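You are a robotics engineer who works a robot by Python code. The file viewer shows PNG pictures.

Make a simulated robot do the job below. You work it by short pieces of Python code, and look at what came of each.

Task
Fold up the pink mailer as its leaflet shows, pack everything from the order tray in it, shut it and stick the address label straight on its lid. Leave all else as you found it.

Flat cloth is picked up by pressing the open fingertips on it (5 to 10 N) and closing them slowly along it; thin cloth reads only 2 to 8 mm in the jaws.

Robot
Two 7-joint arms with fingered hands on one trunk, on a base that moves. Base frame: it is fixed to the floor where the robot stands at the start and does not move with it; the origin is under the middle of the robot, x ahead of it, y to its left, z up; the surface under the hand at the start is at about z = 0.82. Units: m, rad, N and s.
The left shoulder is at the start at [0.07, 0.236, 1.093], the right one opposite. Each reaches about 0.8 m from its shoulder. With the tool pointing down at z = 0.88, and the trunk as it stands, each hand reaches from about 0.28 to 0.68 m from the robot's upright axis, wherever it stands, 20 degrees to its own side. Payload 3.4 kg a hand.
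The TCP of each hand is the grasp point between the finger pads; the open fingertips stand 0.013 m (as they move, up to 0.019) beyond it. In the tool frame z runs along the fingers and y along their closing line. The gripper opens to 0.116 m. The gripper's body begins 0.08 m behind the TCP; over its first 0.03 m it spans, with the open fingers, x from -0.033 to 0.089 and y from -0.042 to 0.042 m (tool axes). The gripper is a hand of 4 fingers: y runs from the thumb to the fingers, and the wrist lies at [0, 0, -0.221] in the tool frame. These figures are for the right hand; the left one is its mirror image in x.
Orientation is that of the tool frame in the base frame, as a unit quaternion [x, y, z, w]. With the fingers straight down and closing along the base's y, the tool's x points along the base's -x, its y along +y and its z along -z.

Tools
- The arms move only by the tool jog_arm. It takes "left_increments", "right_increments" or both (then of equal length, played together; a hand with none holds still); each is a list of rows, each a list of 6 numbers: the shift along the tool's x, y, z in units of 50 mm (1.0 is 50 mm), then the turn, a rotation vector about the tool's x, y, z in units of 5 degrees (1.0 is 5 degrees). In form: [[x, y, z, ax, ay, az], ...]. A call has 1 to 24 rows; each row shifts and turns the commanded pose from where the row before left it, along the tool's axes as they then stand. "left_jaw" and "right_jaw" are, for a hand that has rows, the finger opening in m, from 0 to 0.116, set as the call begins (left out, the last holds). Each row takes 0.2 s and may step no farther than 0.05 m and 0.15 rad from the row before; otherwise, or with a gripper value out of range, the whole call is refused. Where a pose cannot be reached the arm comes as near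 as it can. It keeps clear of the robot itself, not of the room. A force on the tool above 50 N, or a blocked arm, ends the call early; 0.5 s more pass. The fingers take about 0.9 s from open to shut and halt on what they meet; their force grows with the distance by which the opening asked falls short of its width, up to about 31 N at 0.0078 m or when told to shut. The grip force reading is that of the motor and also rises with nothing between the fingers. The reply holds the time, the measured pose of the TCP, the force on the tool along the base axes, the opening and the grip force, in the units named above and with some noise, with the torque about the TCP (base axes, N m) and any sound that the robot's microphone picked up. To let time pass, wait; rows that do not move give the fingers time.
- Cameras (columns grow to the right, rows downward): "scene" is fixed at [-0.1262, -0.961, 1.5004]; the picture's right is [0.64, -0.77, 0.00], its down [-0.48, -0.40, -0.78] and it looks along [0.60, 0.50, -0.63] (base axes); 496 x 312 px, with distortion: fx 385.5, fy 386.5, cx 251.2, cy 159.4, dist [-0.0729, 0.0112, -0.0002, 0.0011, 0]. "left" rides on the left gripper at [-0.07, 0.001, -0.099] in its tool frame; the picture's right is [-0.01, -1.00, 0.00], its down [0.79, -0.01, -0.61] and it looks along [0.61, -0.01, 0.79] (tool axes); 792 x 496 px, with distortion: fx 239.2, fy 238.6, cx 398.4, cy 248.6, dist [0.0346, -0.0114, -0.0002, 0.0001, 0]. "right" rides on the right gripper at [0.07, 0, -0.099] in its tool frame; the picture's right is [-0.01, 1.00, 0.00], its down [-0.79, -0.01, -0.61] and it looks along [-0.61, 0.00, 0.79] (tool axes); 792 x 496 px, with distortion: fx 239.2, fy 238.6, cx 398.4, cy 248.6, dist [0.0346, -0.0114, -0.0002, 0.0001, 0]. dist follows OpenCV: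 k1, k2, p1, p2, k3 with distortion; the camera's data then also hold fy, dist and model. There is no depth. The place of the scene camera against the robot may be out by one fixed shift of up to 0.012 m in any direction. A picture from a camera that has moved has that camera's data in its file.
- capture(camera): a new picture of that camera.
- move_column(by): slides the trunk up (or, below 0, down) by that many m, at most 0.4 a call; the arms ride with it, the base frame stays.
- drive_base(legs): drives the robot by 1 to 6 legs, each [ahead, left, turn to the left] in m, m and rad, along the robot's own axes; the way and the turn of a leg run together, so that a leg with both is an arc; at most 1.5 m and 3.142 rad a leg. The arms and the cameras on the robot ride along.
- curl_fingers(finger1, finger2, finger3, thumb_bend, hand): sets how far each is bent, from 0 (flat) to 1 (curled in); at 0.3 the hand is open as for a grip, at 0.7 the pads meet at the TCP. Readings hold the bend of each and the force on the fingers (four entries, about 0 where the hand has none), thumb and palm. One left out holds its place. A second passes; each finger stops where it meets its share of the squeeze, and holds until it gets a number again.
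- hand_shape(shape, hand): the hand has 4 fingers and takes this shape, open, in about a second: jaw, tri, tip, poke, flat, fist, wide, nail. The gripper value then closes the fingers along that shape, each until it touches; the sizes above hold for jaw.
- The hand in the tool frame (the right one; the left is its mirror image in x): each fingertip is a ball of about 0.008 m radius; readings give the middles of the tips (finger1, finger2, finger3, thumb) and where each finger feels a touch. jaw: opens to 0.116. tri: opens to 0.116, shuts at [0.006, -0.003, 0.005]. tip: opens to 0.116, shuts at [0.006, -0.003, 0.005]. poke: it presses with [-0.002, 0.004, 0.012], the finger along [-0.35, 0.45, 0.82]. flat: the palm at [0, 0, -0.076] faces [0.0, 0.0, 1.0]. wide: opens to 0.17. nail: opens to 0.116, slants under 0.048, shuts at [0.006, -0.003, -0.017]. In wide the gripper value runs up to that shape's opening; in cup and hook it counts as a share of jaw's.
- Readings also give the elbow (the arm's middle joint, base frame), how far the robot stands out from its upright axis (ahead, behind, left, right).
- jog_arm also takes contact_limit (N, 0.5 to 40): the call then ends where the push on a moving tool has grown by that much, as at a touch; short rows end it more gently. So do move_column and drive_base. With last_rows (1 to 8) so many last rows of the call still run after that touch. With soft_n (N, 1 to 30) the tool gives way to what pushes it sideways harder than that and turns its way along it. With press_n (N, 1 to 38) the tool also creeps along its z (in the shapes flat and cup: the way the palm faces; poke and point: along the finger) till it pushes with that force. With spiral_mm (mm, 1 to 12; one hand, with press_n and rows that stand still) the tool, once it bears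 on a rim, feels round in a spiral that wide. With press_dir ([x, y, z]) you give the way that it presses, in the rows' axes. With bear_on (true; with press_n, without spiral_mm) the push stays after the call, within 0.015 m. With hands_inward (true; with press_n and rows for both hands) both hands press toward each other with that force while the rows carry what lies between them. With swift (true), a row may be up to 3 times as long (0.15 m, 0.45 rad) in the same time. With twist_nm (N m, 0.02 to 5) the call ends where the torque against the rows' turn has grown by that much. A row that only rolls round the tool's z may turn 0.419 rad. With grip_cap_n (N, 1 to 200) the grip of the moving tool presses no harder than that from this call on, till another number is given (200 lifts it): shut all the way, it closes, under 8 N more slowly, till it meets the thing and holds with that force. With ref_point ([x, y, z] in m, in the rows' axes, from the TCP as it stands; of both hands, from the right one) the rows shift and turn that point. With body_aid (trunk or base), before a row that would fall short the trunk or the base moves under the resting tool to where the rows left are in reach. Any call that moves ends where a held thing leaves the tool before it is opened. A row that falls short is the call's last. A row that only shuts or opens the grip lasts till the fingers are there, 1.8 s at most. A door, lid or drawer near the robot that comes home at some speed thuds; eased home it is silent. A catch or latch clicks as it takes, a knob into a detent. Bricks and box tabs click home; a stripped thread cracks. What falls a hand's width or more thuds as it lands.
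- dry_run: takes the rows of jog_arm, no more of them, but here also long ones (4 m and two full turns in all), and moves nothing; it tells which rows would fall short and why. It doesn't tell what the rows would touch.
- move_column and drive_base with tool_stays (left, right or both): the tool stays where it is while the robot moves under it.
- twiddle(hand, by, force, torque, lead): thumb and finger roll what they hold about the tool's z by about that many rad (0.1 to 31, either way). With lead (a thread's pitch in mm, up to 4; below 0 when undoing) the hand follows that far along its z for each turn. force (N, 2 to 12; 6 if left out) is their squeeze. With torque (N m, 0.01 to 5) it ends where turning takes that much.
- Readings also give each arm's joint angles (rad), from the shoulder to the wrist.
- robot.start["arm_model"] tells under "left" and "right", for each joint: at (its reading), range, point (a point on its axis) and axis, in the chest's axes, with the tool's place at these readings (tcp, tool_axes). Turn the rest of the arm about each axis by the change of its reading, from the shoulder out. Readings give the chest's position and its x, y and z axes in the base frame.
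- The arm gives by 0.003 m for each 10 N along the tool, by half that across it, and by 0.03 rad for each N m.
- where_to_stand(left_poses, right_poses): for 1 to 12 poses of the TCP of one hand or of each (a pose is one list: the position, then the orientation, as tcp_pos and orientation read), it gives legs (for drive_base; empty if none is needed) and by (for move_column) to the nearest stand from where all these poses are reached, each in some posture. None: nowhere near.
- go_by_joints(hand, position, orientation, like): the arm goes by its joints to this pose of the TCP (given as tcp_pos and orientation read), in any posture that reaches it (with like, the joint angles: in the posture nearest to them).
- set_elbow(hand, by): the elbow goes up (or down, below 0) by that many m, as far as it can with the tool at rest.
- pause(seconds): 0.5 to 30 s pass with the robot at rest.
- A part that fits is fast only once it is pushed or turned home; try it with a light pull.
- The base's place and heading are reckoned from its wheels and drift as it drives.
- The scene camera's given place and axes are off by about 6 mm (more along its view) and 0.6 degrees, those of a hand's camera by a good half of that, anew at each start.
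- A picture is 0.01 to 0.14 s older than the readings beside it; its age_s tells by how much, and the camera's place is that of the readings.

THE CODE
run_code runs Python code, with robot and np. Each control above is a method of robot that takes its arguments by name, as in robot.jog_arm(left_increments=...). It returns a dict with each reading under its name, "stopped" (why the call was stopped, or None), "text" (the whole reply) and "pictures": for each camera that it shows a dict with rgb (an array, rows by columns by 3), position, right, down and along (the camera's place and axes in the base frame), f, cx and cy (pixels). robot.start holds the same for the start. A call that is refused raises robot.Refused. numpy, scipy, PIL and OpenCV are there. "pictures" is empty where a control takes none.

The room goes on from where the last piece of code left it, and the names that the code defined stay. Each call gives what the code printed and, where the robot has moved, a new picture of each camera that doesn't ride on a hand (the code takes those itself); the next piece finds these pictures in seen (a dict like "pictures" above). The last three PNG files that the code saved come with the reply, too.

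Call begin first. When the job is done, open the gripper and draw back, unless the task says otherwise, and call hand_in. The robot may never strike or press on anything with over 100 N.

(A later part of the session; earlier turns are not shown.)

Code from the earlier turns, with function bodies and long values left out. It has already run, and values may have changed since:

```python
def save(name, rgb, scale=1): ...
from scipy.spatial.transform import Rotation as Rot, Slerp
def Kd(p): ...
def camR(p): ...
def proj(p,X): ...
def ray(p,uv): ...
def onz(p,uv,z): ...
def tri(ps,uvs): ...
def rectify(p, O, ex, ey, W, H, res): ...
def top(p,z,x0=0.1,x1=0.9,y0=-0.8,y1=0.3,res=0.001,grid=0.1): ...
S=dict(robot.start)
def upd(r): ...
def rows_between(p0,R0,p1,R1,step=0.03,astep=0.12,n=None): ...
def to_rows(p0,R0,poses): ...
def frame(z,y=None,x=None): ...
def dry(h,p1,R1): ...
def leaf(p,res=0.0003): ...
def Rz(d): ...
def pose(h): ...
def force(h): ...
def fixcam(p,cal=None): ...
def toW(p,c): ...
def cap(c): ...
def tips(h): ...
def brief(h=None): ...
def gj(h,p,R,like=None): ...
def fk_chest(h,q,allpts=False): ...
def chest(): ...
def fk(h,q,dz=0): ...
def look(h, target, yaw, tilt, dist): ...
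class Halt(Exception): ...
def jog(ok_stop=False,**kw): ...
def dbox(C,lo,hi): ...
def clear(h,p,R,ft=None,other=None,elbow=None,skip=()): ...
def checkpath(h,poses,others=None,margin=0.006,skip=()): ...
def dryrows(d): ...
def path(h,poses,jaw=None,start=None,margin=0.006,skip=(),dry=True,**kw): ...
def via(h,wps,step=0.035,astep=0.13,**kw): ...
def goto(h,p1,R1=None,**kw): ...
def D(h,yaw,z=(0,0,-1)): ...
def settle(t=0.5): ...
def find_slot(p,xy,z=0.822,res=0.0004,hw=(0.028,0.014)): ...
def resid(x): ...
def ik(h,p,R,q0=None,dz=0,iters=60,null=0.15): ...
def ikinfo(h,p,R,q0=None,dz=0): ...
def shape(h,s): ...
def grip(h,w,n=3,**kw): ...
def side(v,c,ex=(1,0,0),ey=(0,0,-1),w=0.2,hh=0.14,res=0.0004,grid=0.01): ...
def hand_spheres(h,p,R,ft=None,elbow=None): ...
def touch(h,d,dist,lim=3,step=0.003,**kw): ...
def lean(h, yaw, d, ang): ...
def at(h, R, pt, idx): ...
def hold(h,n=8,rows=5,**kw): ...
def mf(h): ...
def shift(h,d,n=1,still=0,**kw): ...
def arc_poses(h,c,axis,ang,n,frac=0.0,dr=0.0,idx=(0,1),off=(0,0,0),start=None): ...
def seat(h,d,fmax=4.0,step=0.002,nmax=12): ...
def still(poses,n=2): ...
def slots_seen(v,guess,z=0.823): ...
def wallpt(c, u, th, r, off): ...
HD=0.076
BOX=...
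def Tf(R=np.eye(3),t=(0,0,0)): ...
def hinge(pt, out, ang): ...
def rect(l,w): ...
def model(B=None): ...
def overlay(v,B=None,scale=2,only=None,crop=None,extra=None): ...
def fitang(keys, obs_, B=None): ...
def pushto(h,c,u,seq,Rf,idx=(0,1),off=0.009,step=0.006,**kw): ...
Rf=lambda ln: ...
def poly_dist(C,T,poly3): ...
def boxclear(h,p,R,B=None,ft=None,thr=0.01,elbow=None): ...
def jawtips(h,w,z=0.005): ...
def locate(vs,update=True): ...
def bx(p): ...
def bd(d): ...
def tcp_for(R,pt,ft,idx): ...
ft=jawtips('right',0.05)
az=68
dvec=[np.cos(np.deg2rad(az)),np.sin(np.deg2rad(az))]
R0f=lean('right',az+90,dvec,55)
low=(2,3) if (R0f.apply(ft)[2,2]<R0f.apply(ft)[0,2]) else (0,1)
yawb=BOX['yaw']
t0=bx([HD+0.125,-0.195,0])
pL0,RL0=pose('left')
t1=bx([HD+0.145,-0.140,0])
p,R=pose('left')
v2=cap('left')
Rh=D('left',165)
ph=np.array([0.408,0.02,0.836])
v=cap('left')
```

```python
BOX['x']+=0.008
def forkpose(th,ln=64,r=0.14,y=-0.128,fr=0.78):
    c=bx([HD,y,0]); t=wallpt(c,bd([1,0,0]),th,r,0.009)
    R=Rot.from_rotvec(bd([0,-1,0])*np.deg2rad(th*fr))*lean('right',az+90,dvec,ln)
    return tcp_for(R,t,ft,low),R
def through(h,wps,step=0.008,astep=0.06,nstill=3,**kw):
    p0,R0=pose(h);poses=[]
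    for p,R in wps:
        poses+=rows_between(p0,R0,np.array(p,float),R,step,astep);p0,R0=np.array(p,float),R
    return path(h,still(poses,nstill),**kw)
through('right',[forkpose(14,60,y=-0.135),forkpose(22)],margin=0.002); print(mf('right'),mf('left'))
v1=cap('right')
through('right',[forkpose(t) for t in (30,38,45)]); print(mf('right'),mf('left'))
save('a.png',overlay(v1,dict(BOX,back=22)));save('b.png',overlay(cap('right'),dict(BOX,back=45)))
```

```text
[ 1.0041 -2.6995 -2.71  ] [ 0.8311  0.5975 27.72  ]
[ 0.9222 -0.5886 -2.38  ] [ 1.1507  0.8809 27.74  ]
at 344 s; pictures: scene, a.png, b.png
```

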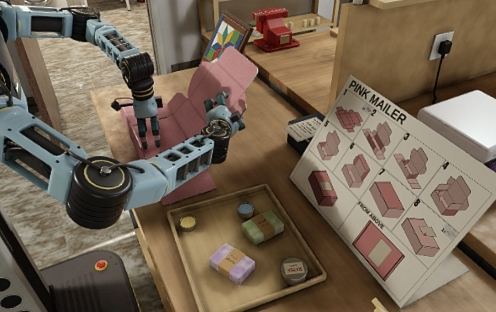

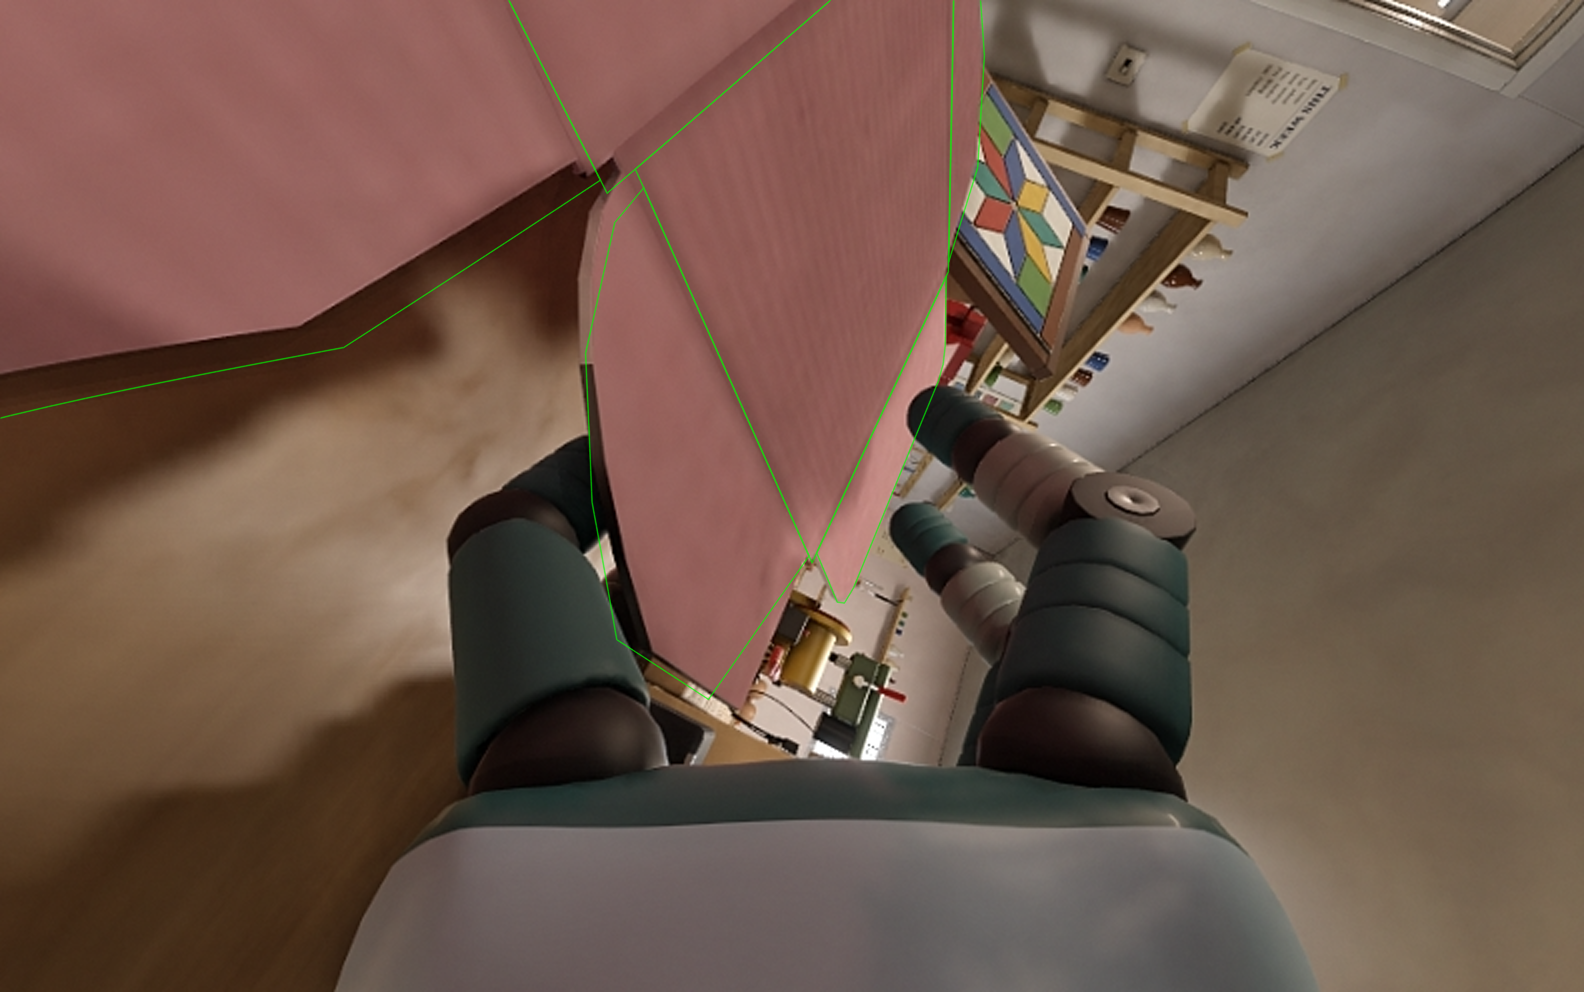

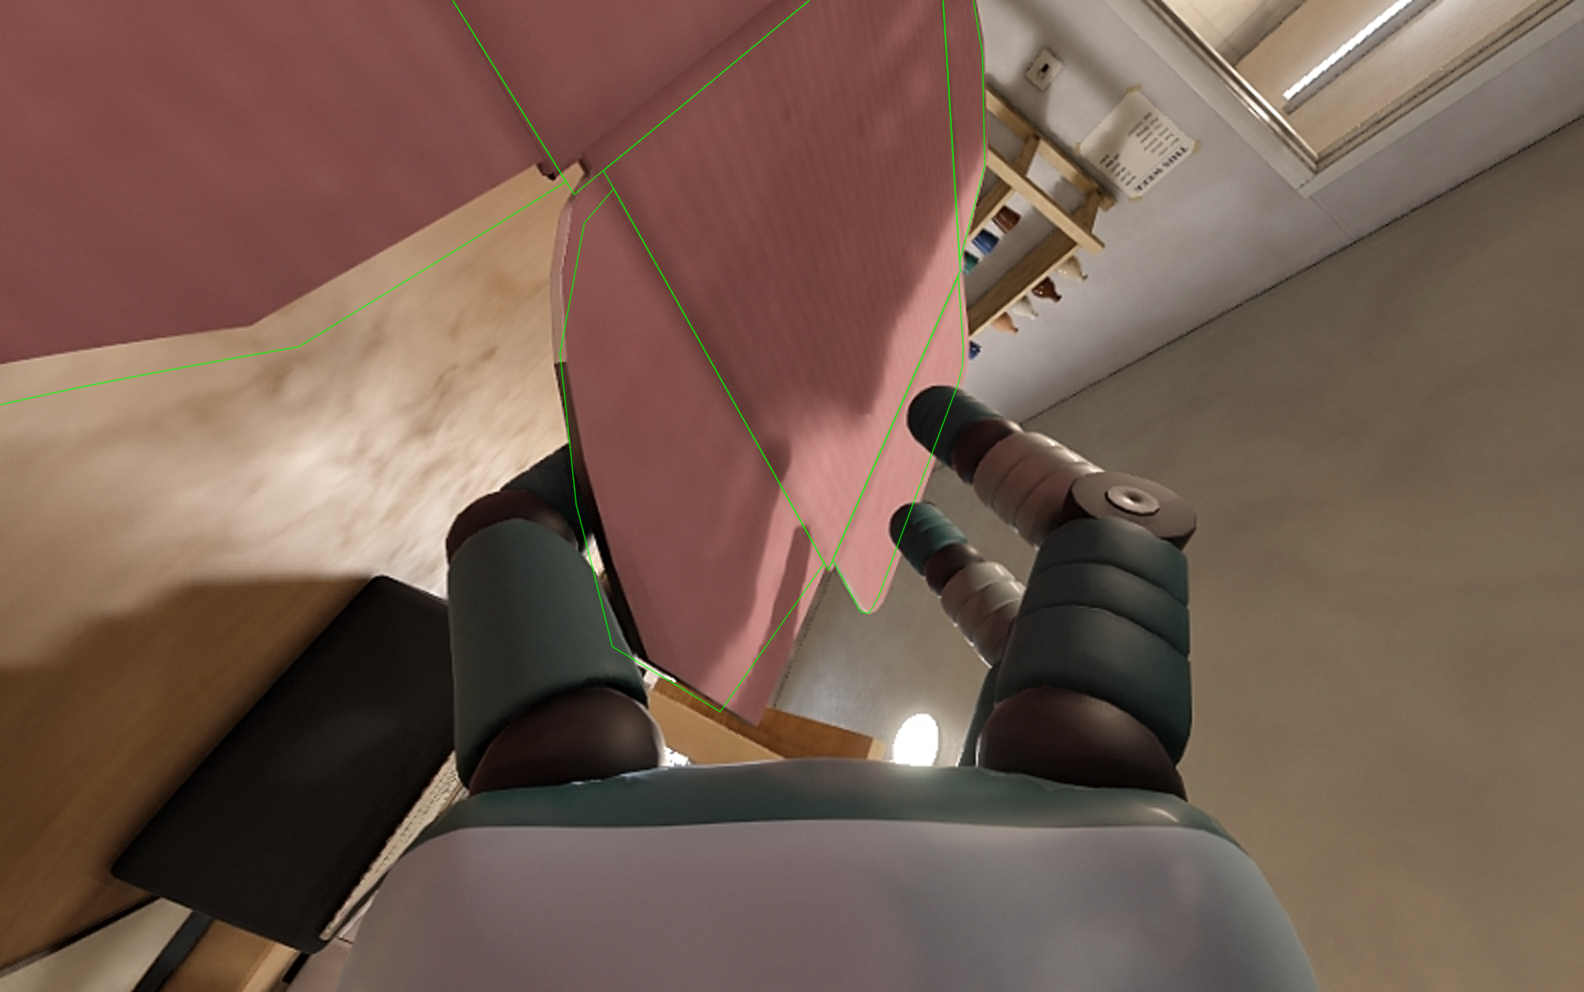

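```python
wps=[forkpose(t,ln=l,fr=f,y=y_) for t,l,f,y_ in ((55,64,.76,-.128),(65,66,.73,-.128),(75,68,.70,-.128),(85,70,.67,-.128),(96,70,.64,-.128))]
for (p,R),t in zip(wps,(55,65,75,85,96)):
    print(t,boxclear('right',p,R,dict(BOX,back=t),thr=0.015),{k:(round(float(a),3),b_) for k,(a,b_) in clear('right',p,R).items() if a<0.04})
through('right',wps[:3]); print(mf('right'),mf('left')); brief('right')
save('a.png',overlay(cap('right'),dict(BOX,back=75)))
```

```text
55 {'lid': (0.006, 'tip'), 'dustR': (-0.0085, 'f')} {}
65 {'lid': (0.0056, 'tip'), 'dustR': (-0.0095, 'f')} {}
75 {'lid': (0.0052, 'tip'), 'dustR': (-0.0096, 'f')} {}
85 {'lid': (0.005, 'tip'), 'dustR': (-0.0092, 'f')} {}
96 {'lid': (0.005, 'tip'), 'dustR': (-0.0086, 'tip')} {}
[ 1.3735  0.0774 -1.61  ] [ 1.2553  0.5247 27.28  ]
right p [ 0.53   -0.1177  0.9775] z [0.52 0.86 0.03] y [-0.65  0.37  0.66] F [ 1.4  0.9 -1.7] w 0.0497 ff [0.0, 0.0, 0.1, 0.0, 2.1, 0.1] J [ 0.42  1.   -0.81  1.78 -0.17  0.46  0.29] elb [ 0.16 -0.46  1.04]
at 347 s; pictures: scene, a.png
```

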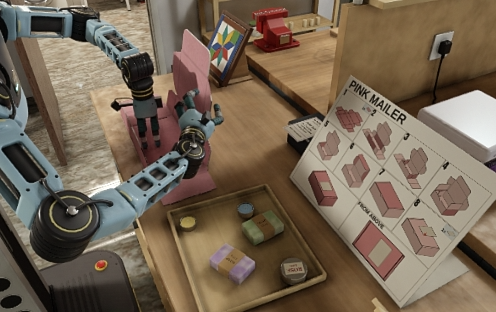

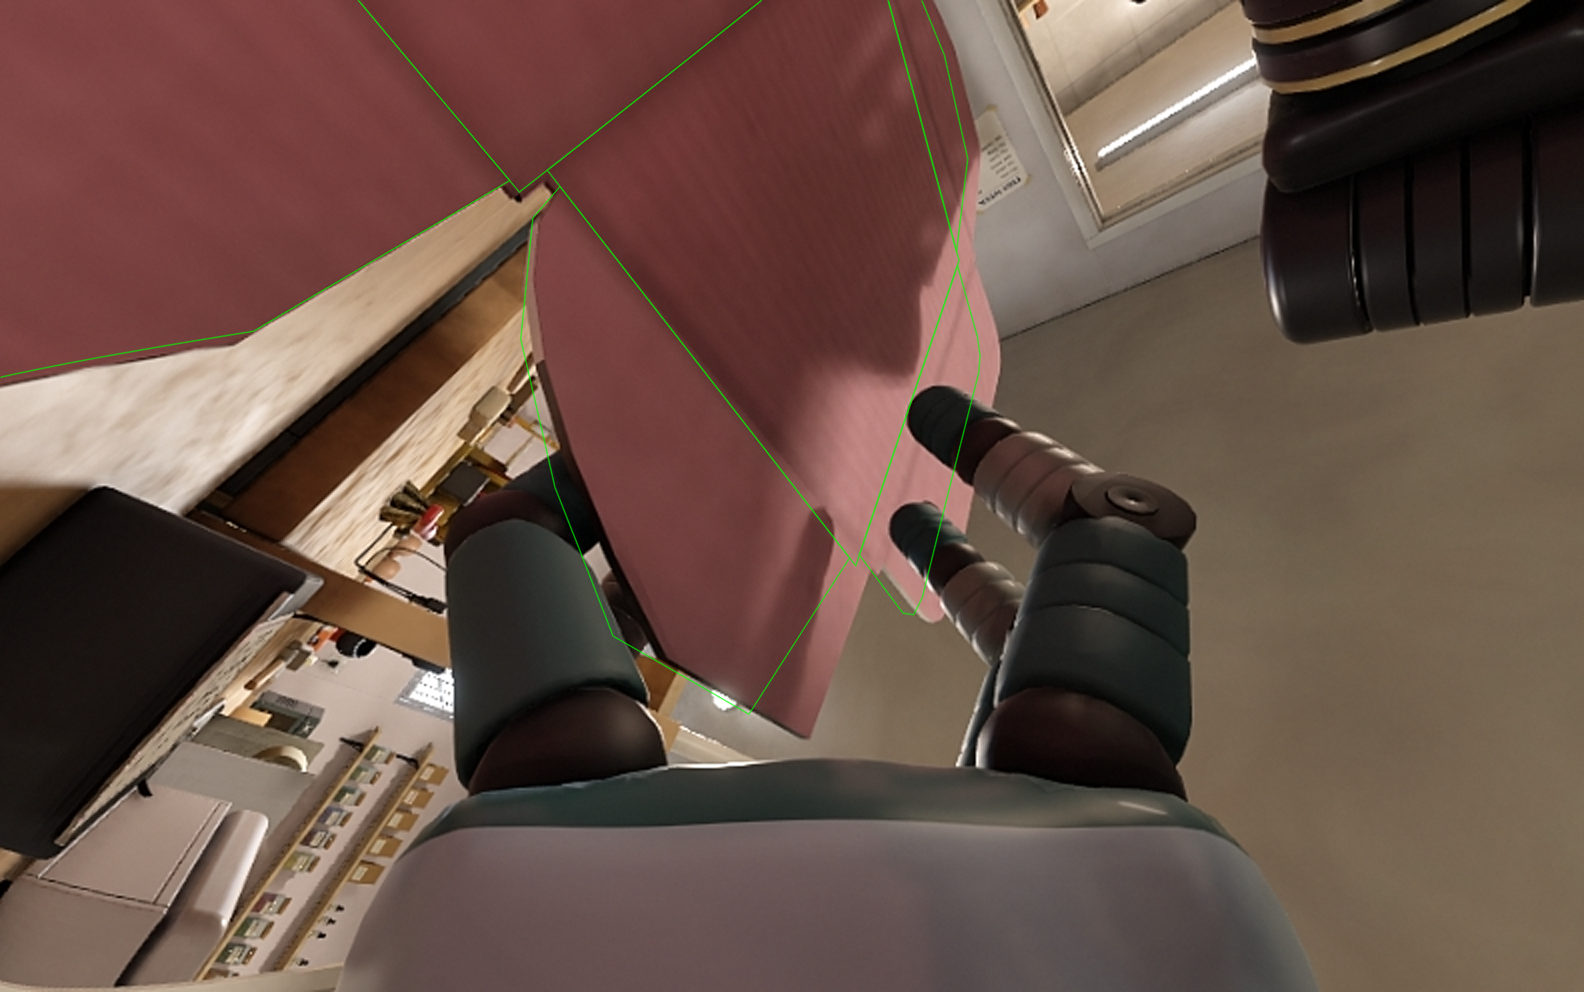

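```python
through('right',wps[3:4]); print(mf('right'),mf('left'))
through('right',[wps[2],wps[1],wps[0],forkpose(46)]); print(mf('right'),mf('left'))
Rh2=lean('left',90,[0,-1],22); 
ftl=jawtips('left',0.03)
th2=bx([-0.030,0.176,0.009]); ph2=tcp_for(Rh2,th2,ftl,(0,3))
print(Rh2.apply(ftl)); ikinfo('left',ph2,Rh2)
for t in (60,90,110,125,138): print(t,boxclear('left',ph2,Rh2,dict(BOX,back=t,lid=5),ftl,thr=0.02))
Rh3=lean('left',0,[0,-1],30); th3=bx([-0.028,0.185,0.009]); ph3=tcp_for(Rh3,th3,jawtips('left',0.0),(0,1)); ikinfo('left',ph3,Rh3)
for t in (60,90,110,125,138): print(t,boxclear('left',ph3,Rh3,dict(BOX,back=t,lid=5),jawtips('left',0.0),thr=0.02))
```

```text
[1.8582 0.2099 0.46  ] [ 1.3103  1.135  27.7   ]
[ 0.0244  0.0201 -0.28  ] [ 0.6153  0.0434 27.25  ]
[[-0.023   0.0157 -0.0118]
 [-0.023  -0.0195  0.0025]
 [ 0.023  -0.0195  0.0025]
 [ 0.023   0.0157 -0.0118]]
left err 0.0000 q [ 1.37  1.08 -1.76  1.98 -1.54  0.98  0.82] margin 0.54 j4 elb [0.22 0.47 1.14]
60 {'earFL': (-0.0097, 'f'), 'sideL': (-0.0002, 'tip'), 'stripL': (0.0095, 'tip'), 'inL': (0.0159, 'tip')}
90 {'earFL': (-0.0097, 'f'), 'sideL': (-0.0002, 'tip'), 'stripL': (0.0095, 'tip'), 'inL': (0.0159, 'tip')}
110 {'dustL': (0.0132, 'palm'), 'earBL': (0.0188, 'f'), 'earFL': (-0.0097, 'f'), 'sideL': (-0.0002, 'tip'), 'stripL': (0.0095, 'tip'), 'inL': (0.0159, 'tip')}
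125 {'dustL': (-0.0153, 'lump'), 'earBL': (0.0045, 'f'), 'earFL': (-0.0097, 'f'), 'sideL': (-0.0002, 'tip'), 'stripL': (0.0095, 'tip'), 'inL': (0.0159, 'tip')}
138 {'dustL': (-0.0102, 'f'), 'earBL': (0.0012, 'f'), 'earFL': (-0.0097, 'f'), 'sideL': (-0.0002, 'tip'), 'stripL': (0.0095, 'tip'), 'inL': (0.0159, 'tip')}
left err 0.0000 q [ 1.35  1.17 -1.78  1.92 -1.33  0.88 -1.02] margin 0.60 j4 elb [0.2  0.48 1.14]
60 {'earFL': (0.0149, 'f'), 'sideL': (-0.0002, 'tip'), 'stripL': (0.0025, 'tip'), 'inL': (0.0045, 'f')}
90 {'earFL': (0.0149, 'f'), 'sideL': (-0.0002, 'tip'), 'stripL': (0.0025, 'tip'), 'inL': (0.0045, 'f')}
110 {'earFL': (0.0149, 'f'), 'sideL': (-0.0002, 'tip'), 'stripL': (0.0025, 'tip'), 'inL': (0.0045, 'f')}
125 {'dustL': (0.013, 'f'), 'earFL': (0.0149, 'f'), 'sideL': (-0.0002, 'tip'), 'stripL': (0.0025, 'tip'), 'inL': (0.0045, 'f')}
138 {'dustL': (-0.0029, 'f'), 'earFL': (0.0149, 'f'), 'sideL': (-0.0002, 'tip'), 'stripL': (0.0025, 'tip'), 'inL': (0.0045, 'f')}
at 354 s; pictures: scene
```

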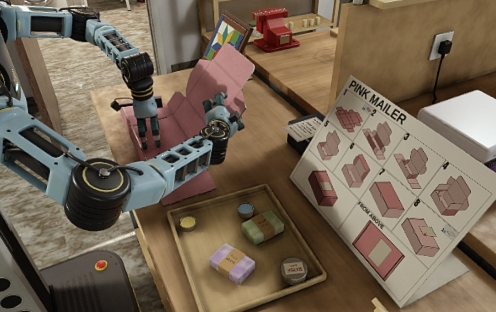

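```python
shift('left',[0,0,0.10],n=5)
Rh=D('left',0+yawb); ph=bx([-0.005,0.238,0.014])
print([boxclear('left',ph,Rh,dict(BOX,back=t,lid=5),jawtips('left',0.03),thr=0.02) for t in (90,110,138)])
via('left',[([0.41,0.12,0.97],D('left',110)),([0.41,0.22,0.97],D('left',50)),(ph+[0,0,0.12],Rh)],jaw=0.03)
v=cap('left'); locate([v]); save('a.png',overlay(v,dict(BOX,back=48,lid=2)))
ph=bx([-0.005,0.238,0.014])
goto('left',ph+[0,0,0.012],Rh)
touch('left',[0,0,-1],0.025,4,0.003); hold('left',28,8); brief('left')
wps2=[forkpose(t,ln=l,fr=f,y=-0.125,r=0.15) for t,l,f in ((55,64,.76),(70,68,.72),(85,72,.68),(100,76,.68),(115,80,.68),(126,82,.68),(134,84,.68))]
for (p,R),t in zip(wps2,(55,70,85,100,115,126,134)):
    print(t,boxclear('right',p,R,dict(BOX,back=t),thr=0.015),{k:(round(float(a),3),b_) for k,(a,b_) in clear('right',p,R,elbow=np.array([0.1,-0.45,1.0])).items() if a<0.04}); ikinfo('right',p,R)
```

```text
[{'sideL': (0.0146, 'tip'), 'stripL': (0.0083, 'tip'), 'inL': (-0.0002, 'tip')}, {'sideL': (0.0146, 'tip'), 'stripL': (0.0083, 'tip'), 'inL': (-0.0002, 'tip')}, {'earBL': (0.0093, 'f'), 'sideL': (0.0146, 'tip'), 'stripL': (0.0083, 'tip'), 'inL': (-0.0002, 'tip')}]
box [ 0.432   0.0044 -1.6406] n 2 res mm 0.45
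  >> stopped in row 7 (left hand): the force on the tool changed by as much as was asked; the commanded pose now lies on the row's line, as far along as the tool got
left p [0.4336 0.2374 0.834 ] z [ 0.01 -0.01 -1.  ] y [ 0.03  1.   -0.01] F [-1.1 -3.6 24.1] w 0.0273 ff [1.9, 2.3, 2.0, 0.0, 17.0, 0.1] J [ 1.22  1.03 -1.55  1.9  -1.84  1.35 -0.7 ] elb [0.23 0.45 1.12]
55 {'lid': (0.0036, 'tip'), 'dustR': (-0.0106, 'f')} {}
right err 0.0000 q [ 0.77  0.97 -1.11  1.63 -0.27  0.38  0.66] margin 0.88 j4 elb [ 0.2  -0.45  1.06]
70 {'lid': (0.0029, 'tip'), 'dustR': (-0.0101, 'f')} {}
right err 0.0000 q [ 0.51  1.   -0.88  1.74 -0.18  0.46  0.37] margin 0.77 j4 elb [ 0.17 -0.45  1.04]
85 {'lid': (0.0024, 'tip'), 'dustR': (-0.0094, 'f')} {}
right err 0.0000 q [ 0.3   1.01 -0.71  1.82 -0.11  0.57  0.13] margin 0.70 j4 elb [ 0.14 -0.46  1.03]
100 {'lid': (0.0022, 'tip'), 'dustR': (-0.0091, 'tip')} {}
right err 0.0000 q [ 0.12  0.97 -0.6   1.82 -0.1   0.75 -0.12] margin 0.69 j4 elb [ 0.11 -0.45  1.02]
115 {'lid': (0.0022, 'tip'), 'dustR': (-0.0085, 'f'), 'earFR': (0.0008, 'cam')} {'tray': (0.013, 'wrist'), 'table': (0.028, 'cam')}
right err 0.0000 q [ 0.03  0.93 -0.56  1.77 -0.15  0.96 -0.33] margin 0.74 j4 elb [ 0.1  -0.45  1.  ]
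126 {'lid': (0.0023, 'tip'), 'dustR': (-0.0077, 'f'), 'earFR': (-0.0055, 'cam'), 'sideR': (0.0036, 'cam'), 'stripR': (0.0024, 'cam'), 'inR': (0.0024, 'cam')} {'tray': (-0.013, 'wrist'), 'table': (0.006, 'cam')}
right err 0.0000 q [-0.01  0.89 -0.56  1.71 -0.2   1.09 -0.48] margin 0.80 j4 elb [ 0.09 -0.44  1.  ]
134 {'lid': (0.0024, 'tip'), 'dustR': (-0.0074, 'f'), 'earFR': (-0.0062, 'cam'), 'sideR': (-0.0114, 'cam'), 'stripR': (-0.015, 'cam'), 'inR': (-0.0154, 'cam')} {'tray': (-0.032, 'wrist'), 'table': (-0.012, 'cam')}
right err 0.0000 q [-0.01  0.85 -0.57  1.65 -0.25  1.2  -0.58] margin 0.81 j6 elb [ 0.09 -0.43  0.99]
at 366 s; pictures: scene, a.png
```

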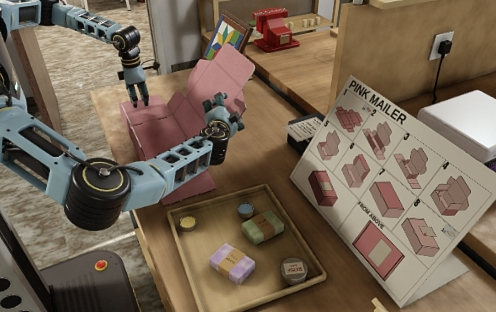

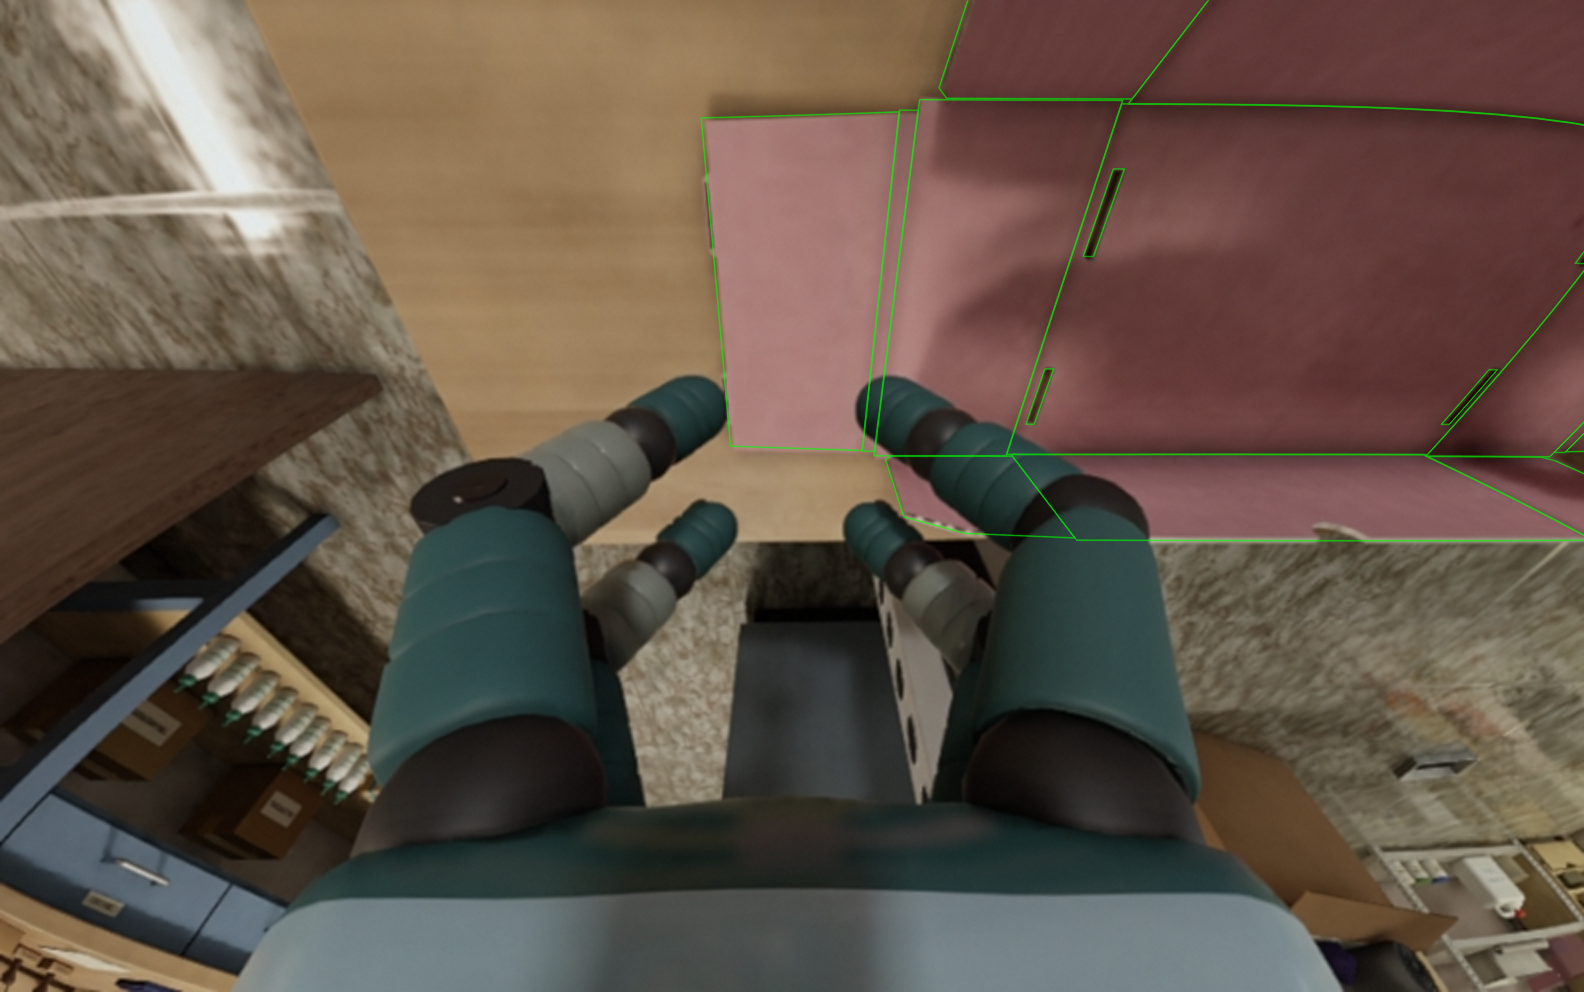

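```python
def fork2(th,zv,lag,r,y=-0.125):
    c=bx([HD,y,0]); t=wallpt(c,bd([1,0,0]),th,r,0.009)
    a=np.deg2rad(th-lag); R=frame(zv,y=[-np.sin(a),0,np.cos(a)])
    return tcp_for(R,t,ft,low),R
brief('right')
spec=[(55,(0.5,0.85,-0.12),10,0.145),(70,(0.38,0.92,-0.1),12,0.15),(85,(0.25,0.96,-0.12),14,0.155),(100,(0.15,0.97,-0.18),16,0.16),(115,(0.08,0.96,-0.25),18,0.16),(126,(0.03,0.95,-0.3),20,0.16),(134,(0,0.94,-0.33),20,0.16)]
wps2=[fork2(*s) for s in spec]
for (p,R),s in zip(wps2,spec):
    q=ikinfo('right',p,R)
    print(s[0],boxclear('right',p,R,dict(BOX,back=s[0]),thr=0.015),{k:(round(float(a),3),b_) for k,(a,b_) in clear('right',p,R,elbow=fk('right',q)[2][3]).items() if a<0.05}); 
```

```text
right p [ 0.5974 -0.118   0.9427] z [ 0.53  0.83 -0.17] y [-0.39  0.42  0.82] F [ 0.2 -0.2 -0.4] w 0.0497 ff [0.0, 0.0, 0.0, 0.1, 0.1, 0.2] J [ 0.86  0.92 -1.21  1.51 -0.29  0.42  0.77] elb [ 0.22 -0.44  1.07]
right err 0.0000 q [ 0.77  0.96 -1.11  1.59 -0.3   0.46  0.6 ] margin 0.92 j4 elb [ 0.2  -0.44  1.06]
55 {'lid': (0.0051, 'tip'), 'dustR': (-0.0075, 'f')} {}
right err 0.0000 q [ 0.72  1.02 -1.03  1.66 -0.35  0.62  0.39] margin 0.86 j4 elb [ 0.19 -0.46  1.07]
70 {'lid': (0.0078, 'tip'), 'dustR': (-0.0045, 'f')} {}
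right err 0.0000 q [ 0.67  1.09 -0.98  1.73 -0.41  0.75  0.2 ] margin 0.78 j4 elb [ 0.17 -0.47  1.07]
85 {'lid': (0.0104, 'tip'), 'dustR': (-0.0041, 'tip')} {}
right err 0.0000 q [ 0.63  1.17 -0.95  1.84 -0.47  0.82  0.01] margin 0.68 j4 elb [ 0.16 -0.48  1.09]
100 {'lid': (0.0115, 'tip'), 'dustR': (-0.0046, 'tip')} {}
right err 0.0000 q [ 0.55  1.25 -0.92  1.93 -0.54  0.84 -0.2 ] margin 0.58 j4 elb [ 0.14 -0.49  1.1 ]
115 {'lid': (0.0107, 'tip'), 'dustR': (-0.0051, 'tip')} {}
right err 0.0000 q [ 0.49  1.29 -0.91  1.98 -0.59  0.86 -0.35] margin 0.53 j4 elb [ 0.13 -0.49  1.1 ]
126 {'lid': (0.0107, 'tip'), 'dustR': (-0.0057, 'tip')} {}
right err 0.0000 q [ 0.44  1.3  -0.89  1.99 -0.63  0.87 -0.49] margin 0.52 j4 elb [ 0.13 -0.49  1.1 ]
134 {'lid': (0.0107, 'tip'), 'dustR': (-0.0057, 'tip'), 'earFR': (0.0027, 'tip')} {}
at 366 s; pictures: none, as the robot has not moved
```

```python
through('right',wps2[:3]); print(mf('right'),mf('left'))
through('right',wps2[3:5]); print(mf('right'),mf('left'))
Bt=dict(BOX,back=112,lid=6)
save('a.png',overlay(cap('left'),Bt));save('b.png',overlay(cap('right'),Bt))
```

```text
[ 0.9378  0.2636 -0.91  ] [-0.8054 -3.0084 27.35  ]
[ 1.3504 -0.1136 -0.36  ] [-0.3028 -3.0619 27.3   ]
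at 374 s; pictures: scene, a.png, b.png
```

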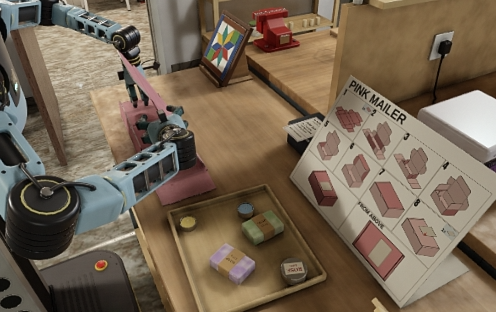

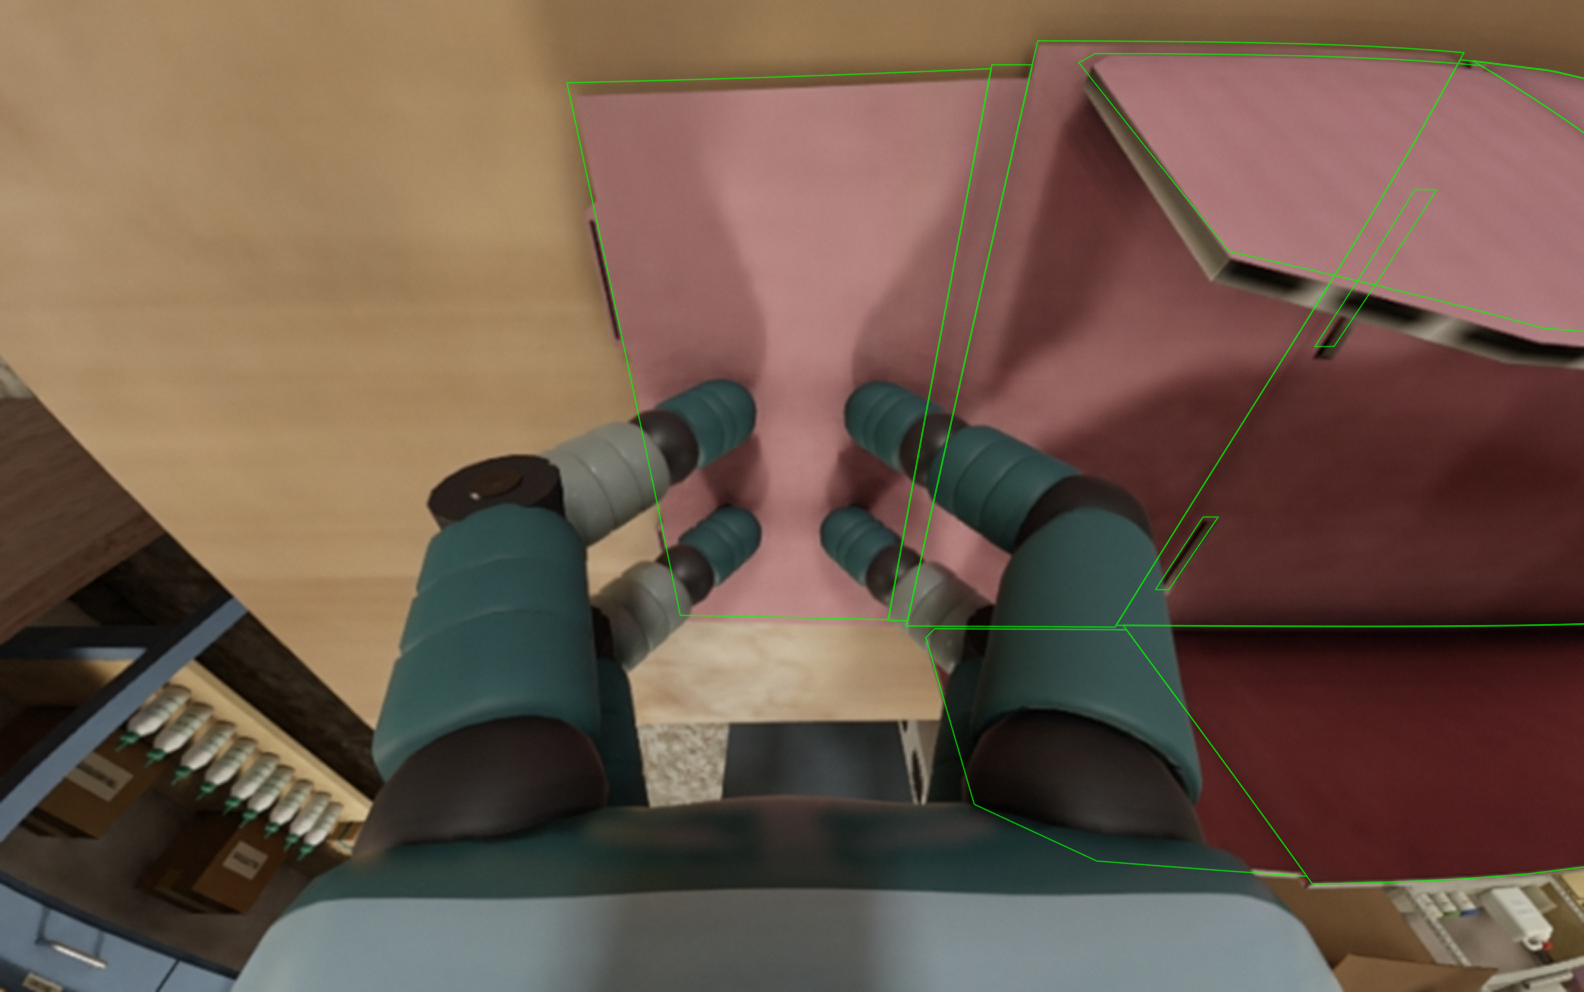

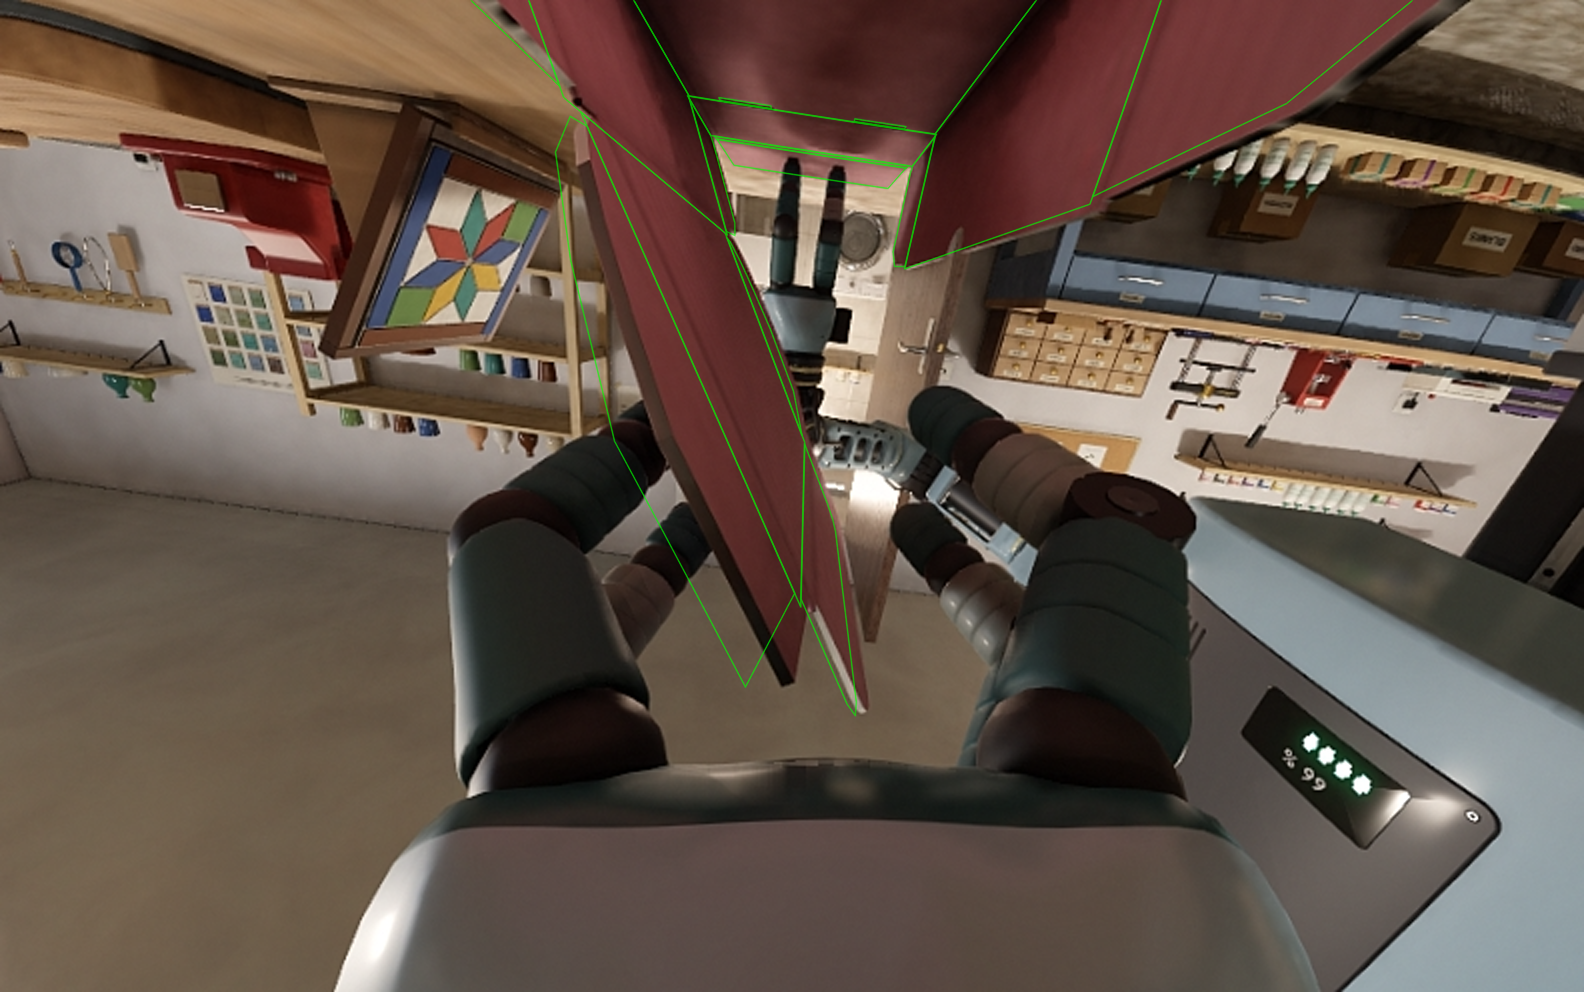

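```python
through('right',wps2[5:]); print(mf('right'),mf('left'))
v1=cap('right')
through('right',[wps2[5],wps2[4],wps2[3],wps2[2],fork2(76,(0.3,0.95,-0.1),8,0.155)]); print(mf('right'),mf('left'))
save('a.png',overlay(v1,dict(BOX,back=131,lid=6),crop=(150,0,650,400)))
save('b.png',overlay(cap('left'),dict(BOX,back=88,lid=2)));save('c.png',overlay(cap('right'),dict(BOX,back=88,lid=2),crop=(150,0,650,400)))
```

```text
[0.8131 0.5049 1.35  ] [ 0.544  -3.5937 26.83  ]
[ 0.2671 -0.026   0.06  ] [-0.21   -2.8013 27.24  ]
at 382 s; pictures: scene, a.png, b.png, c.png
```

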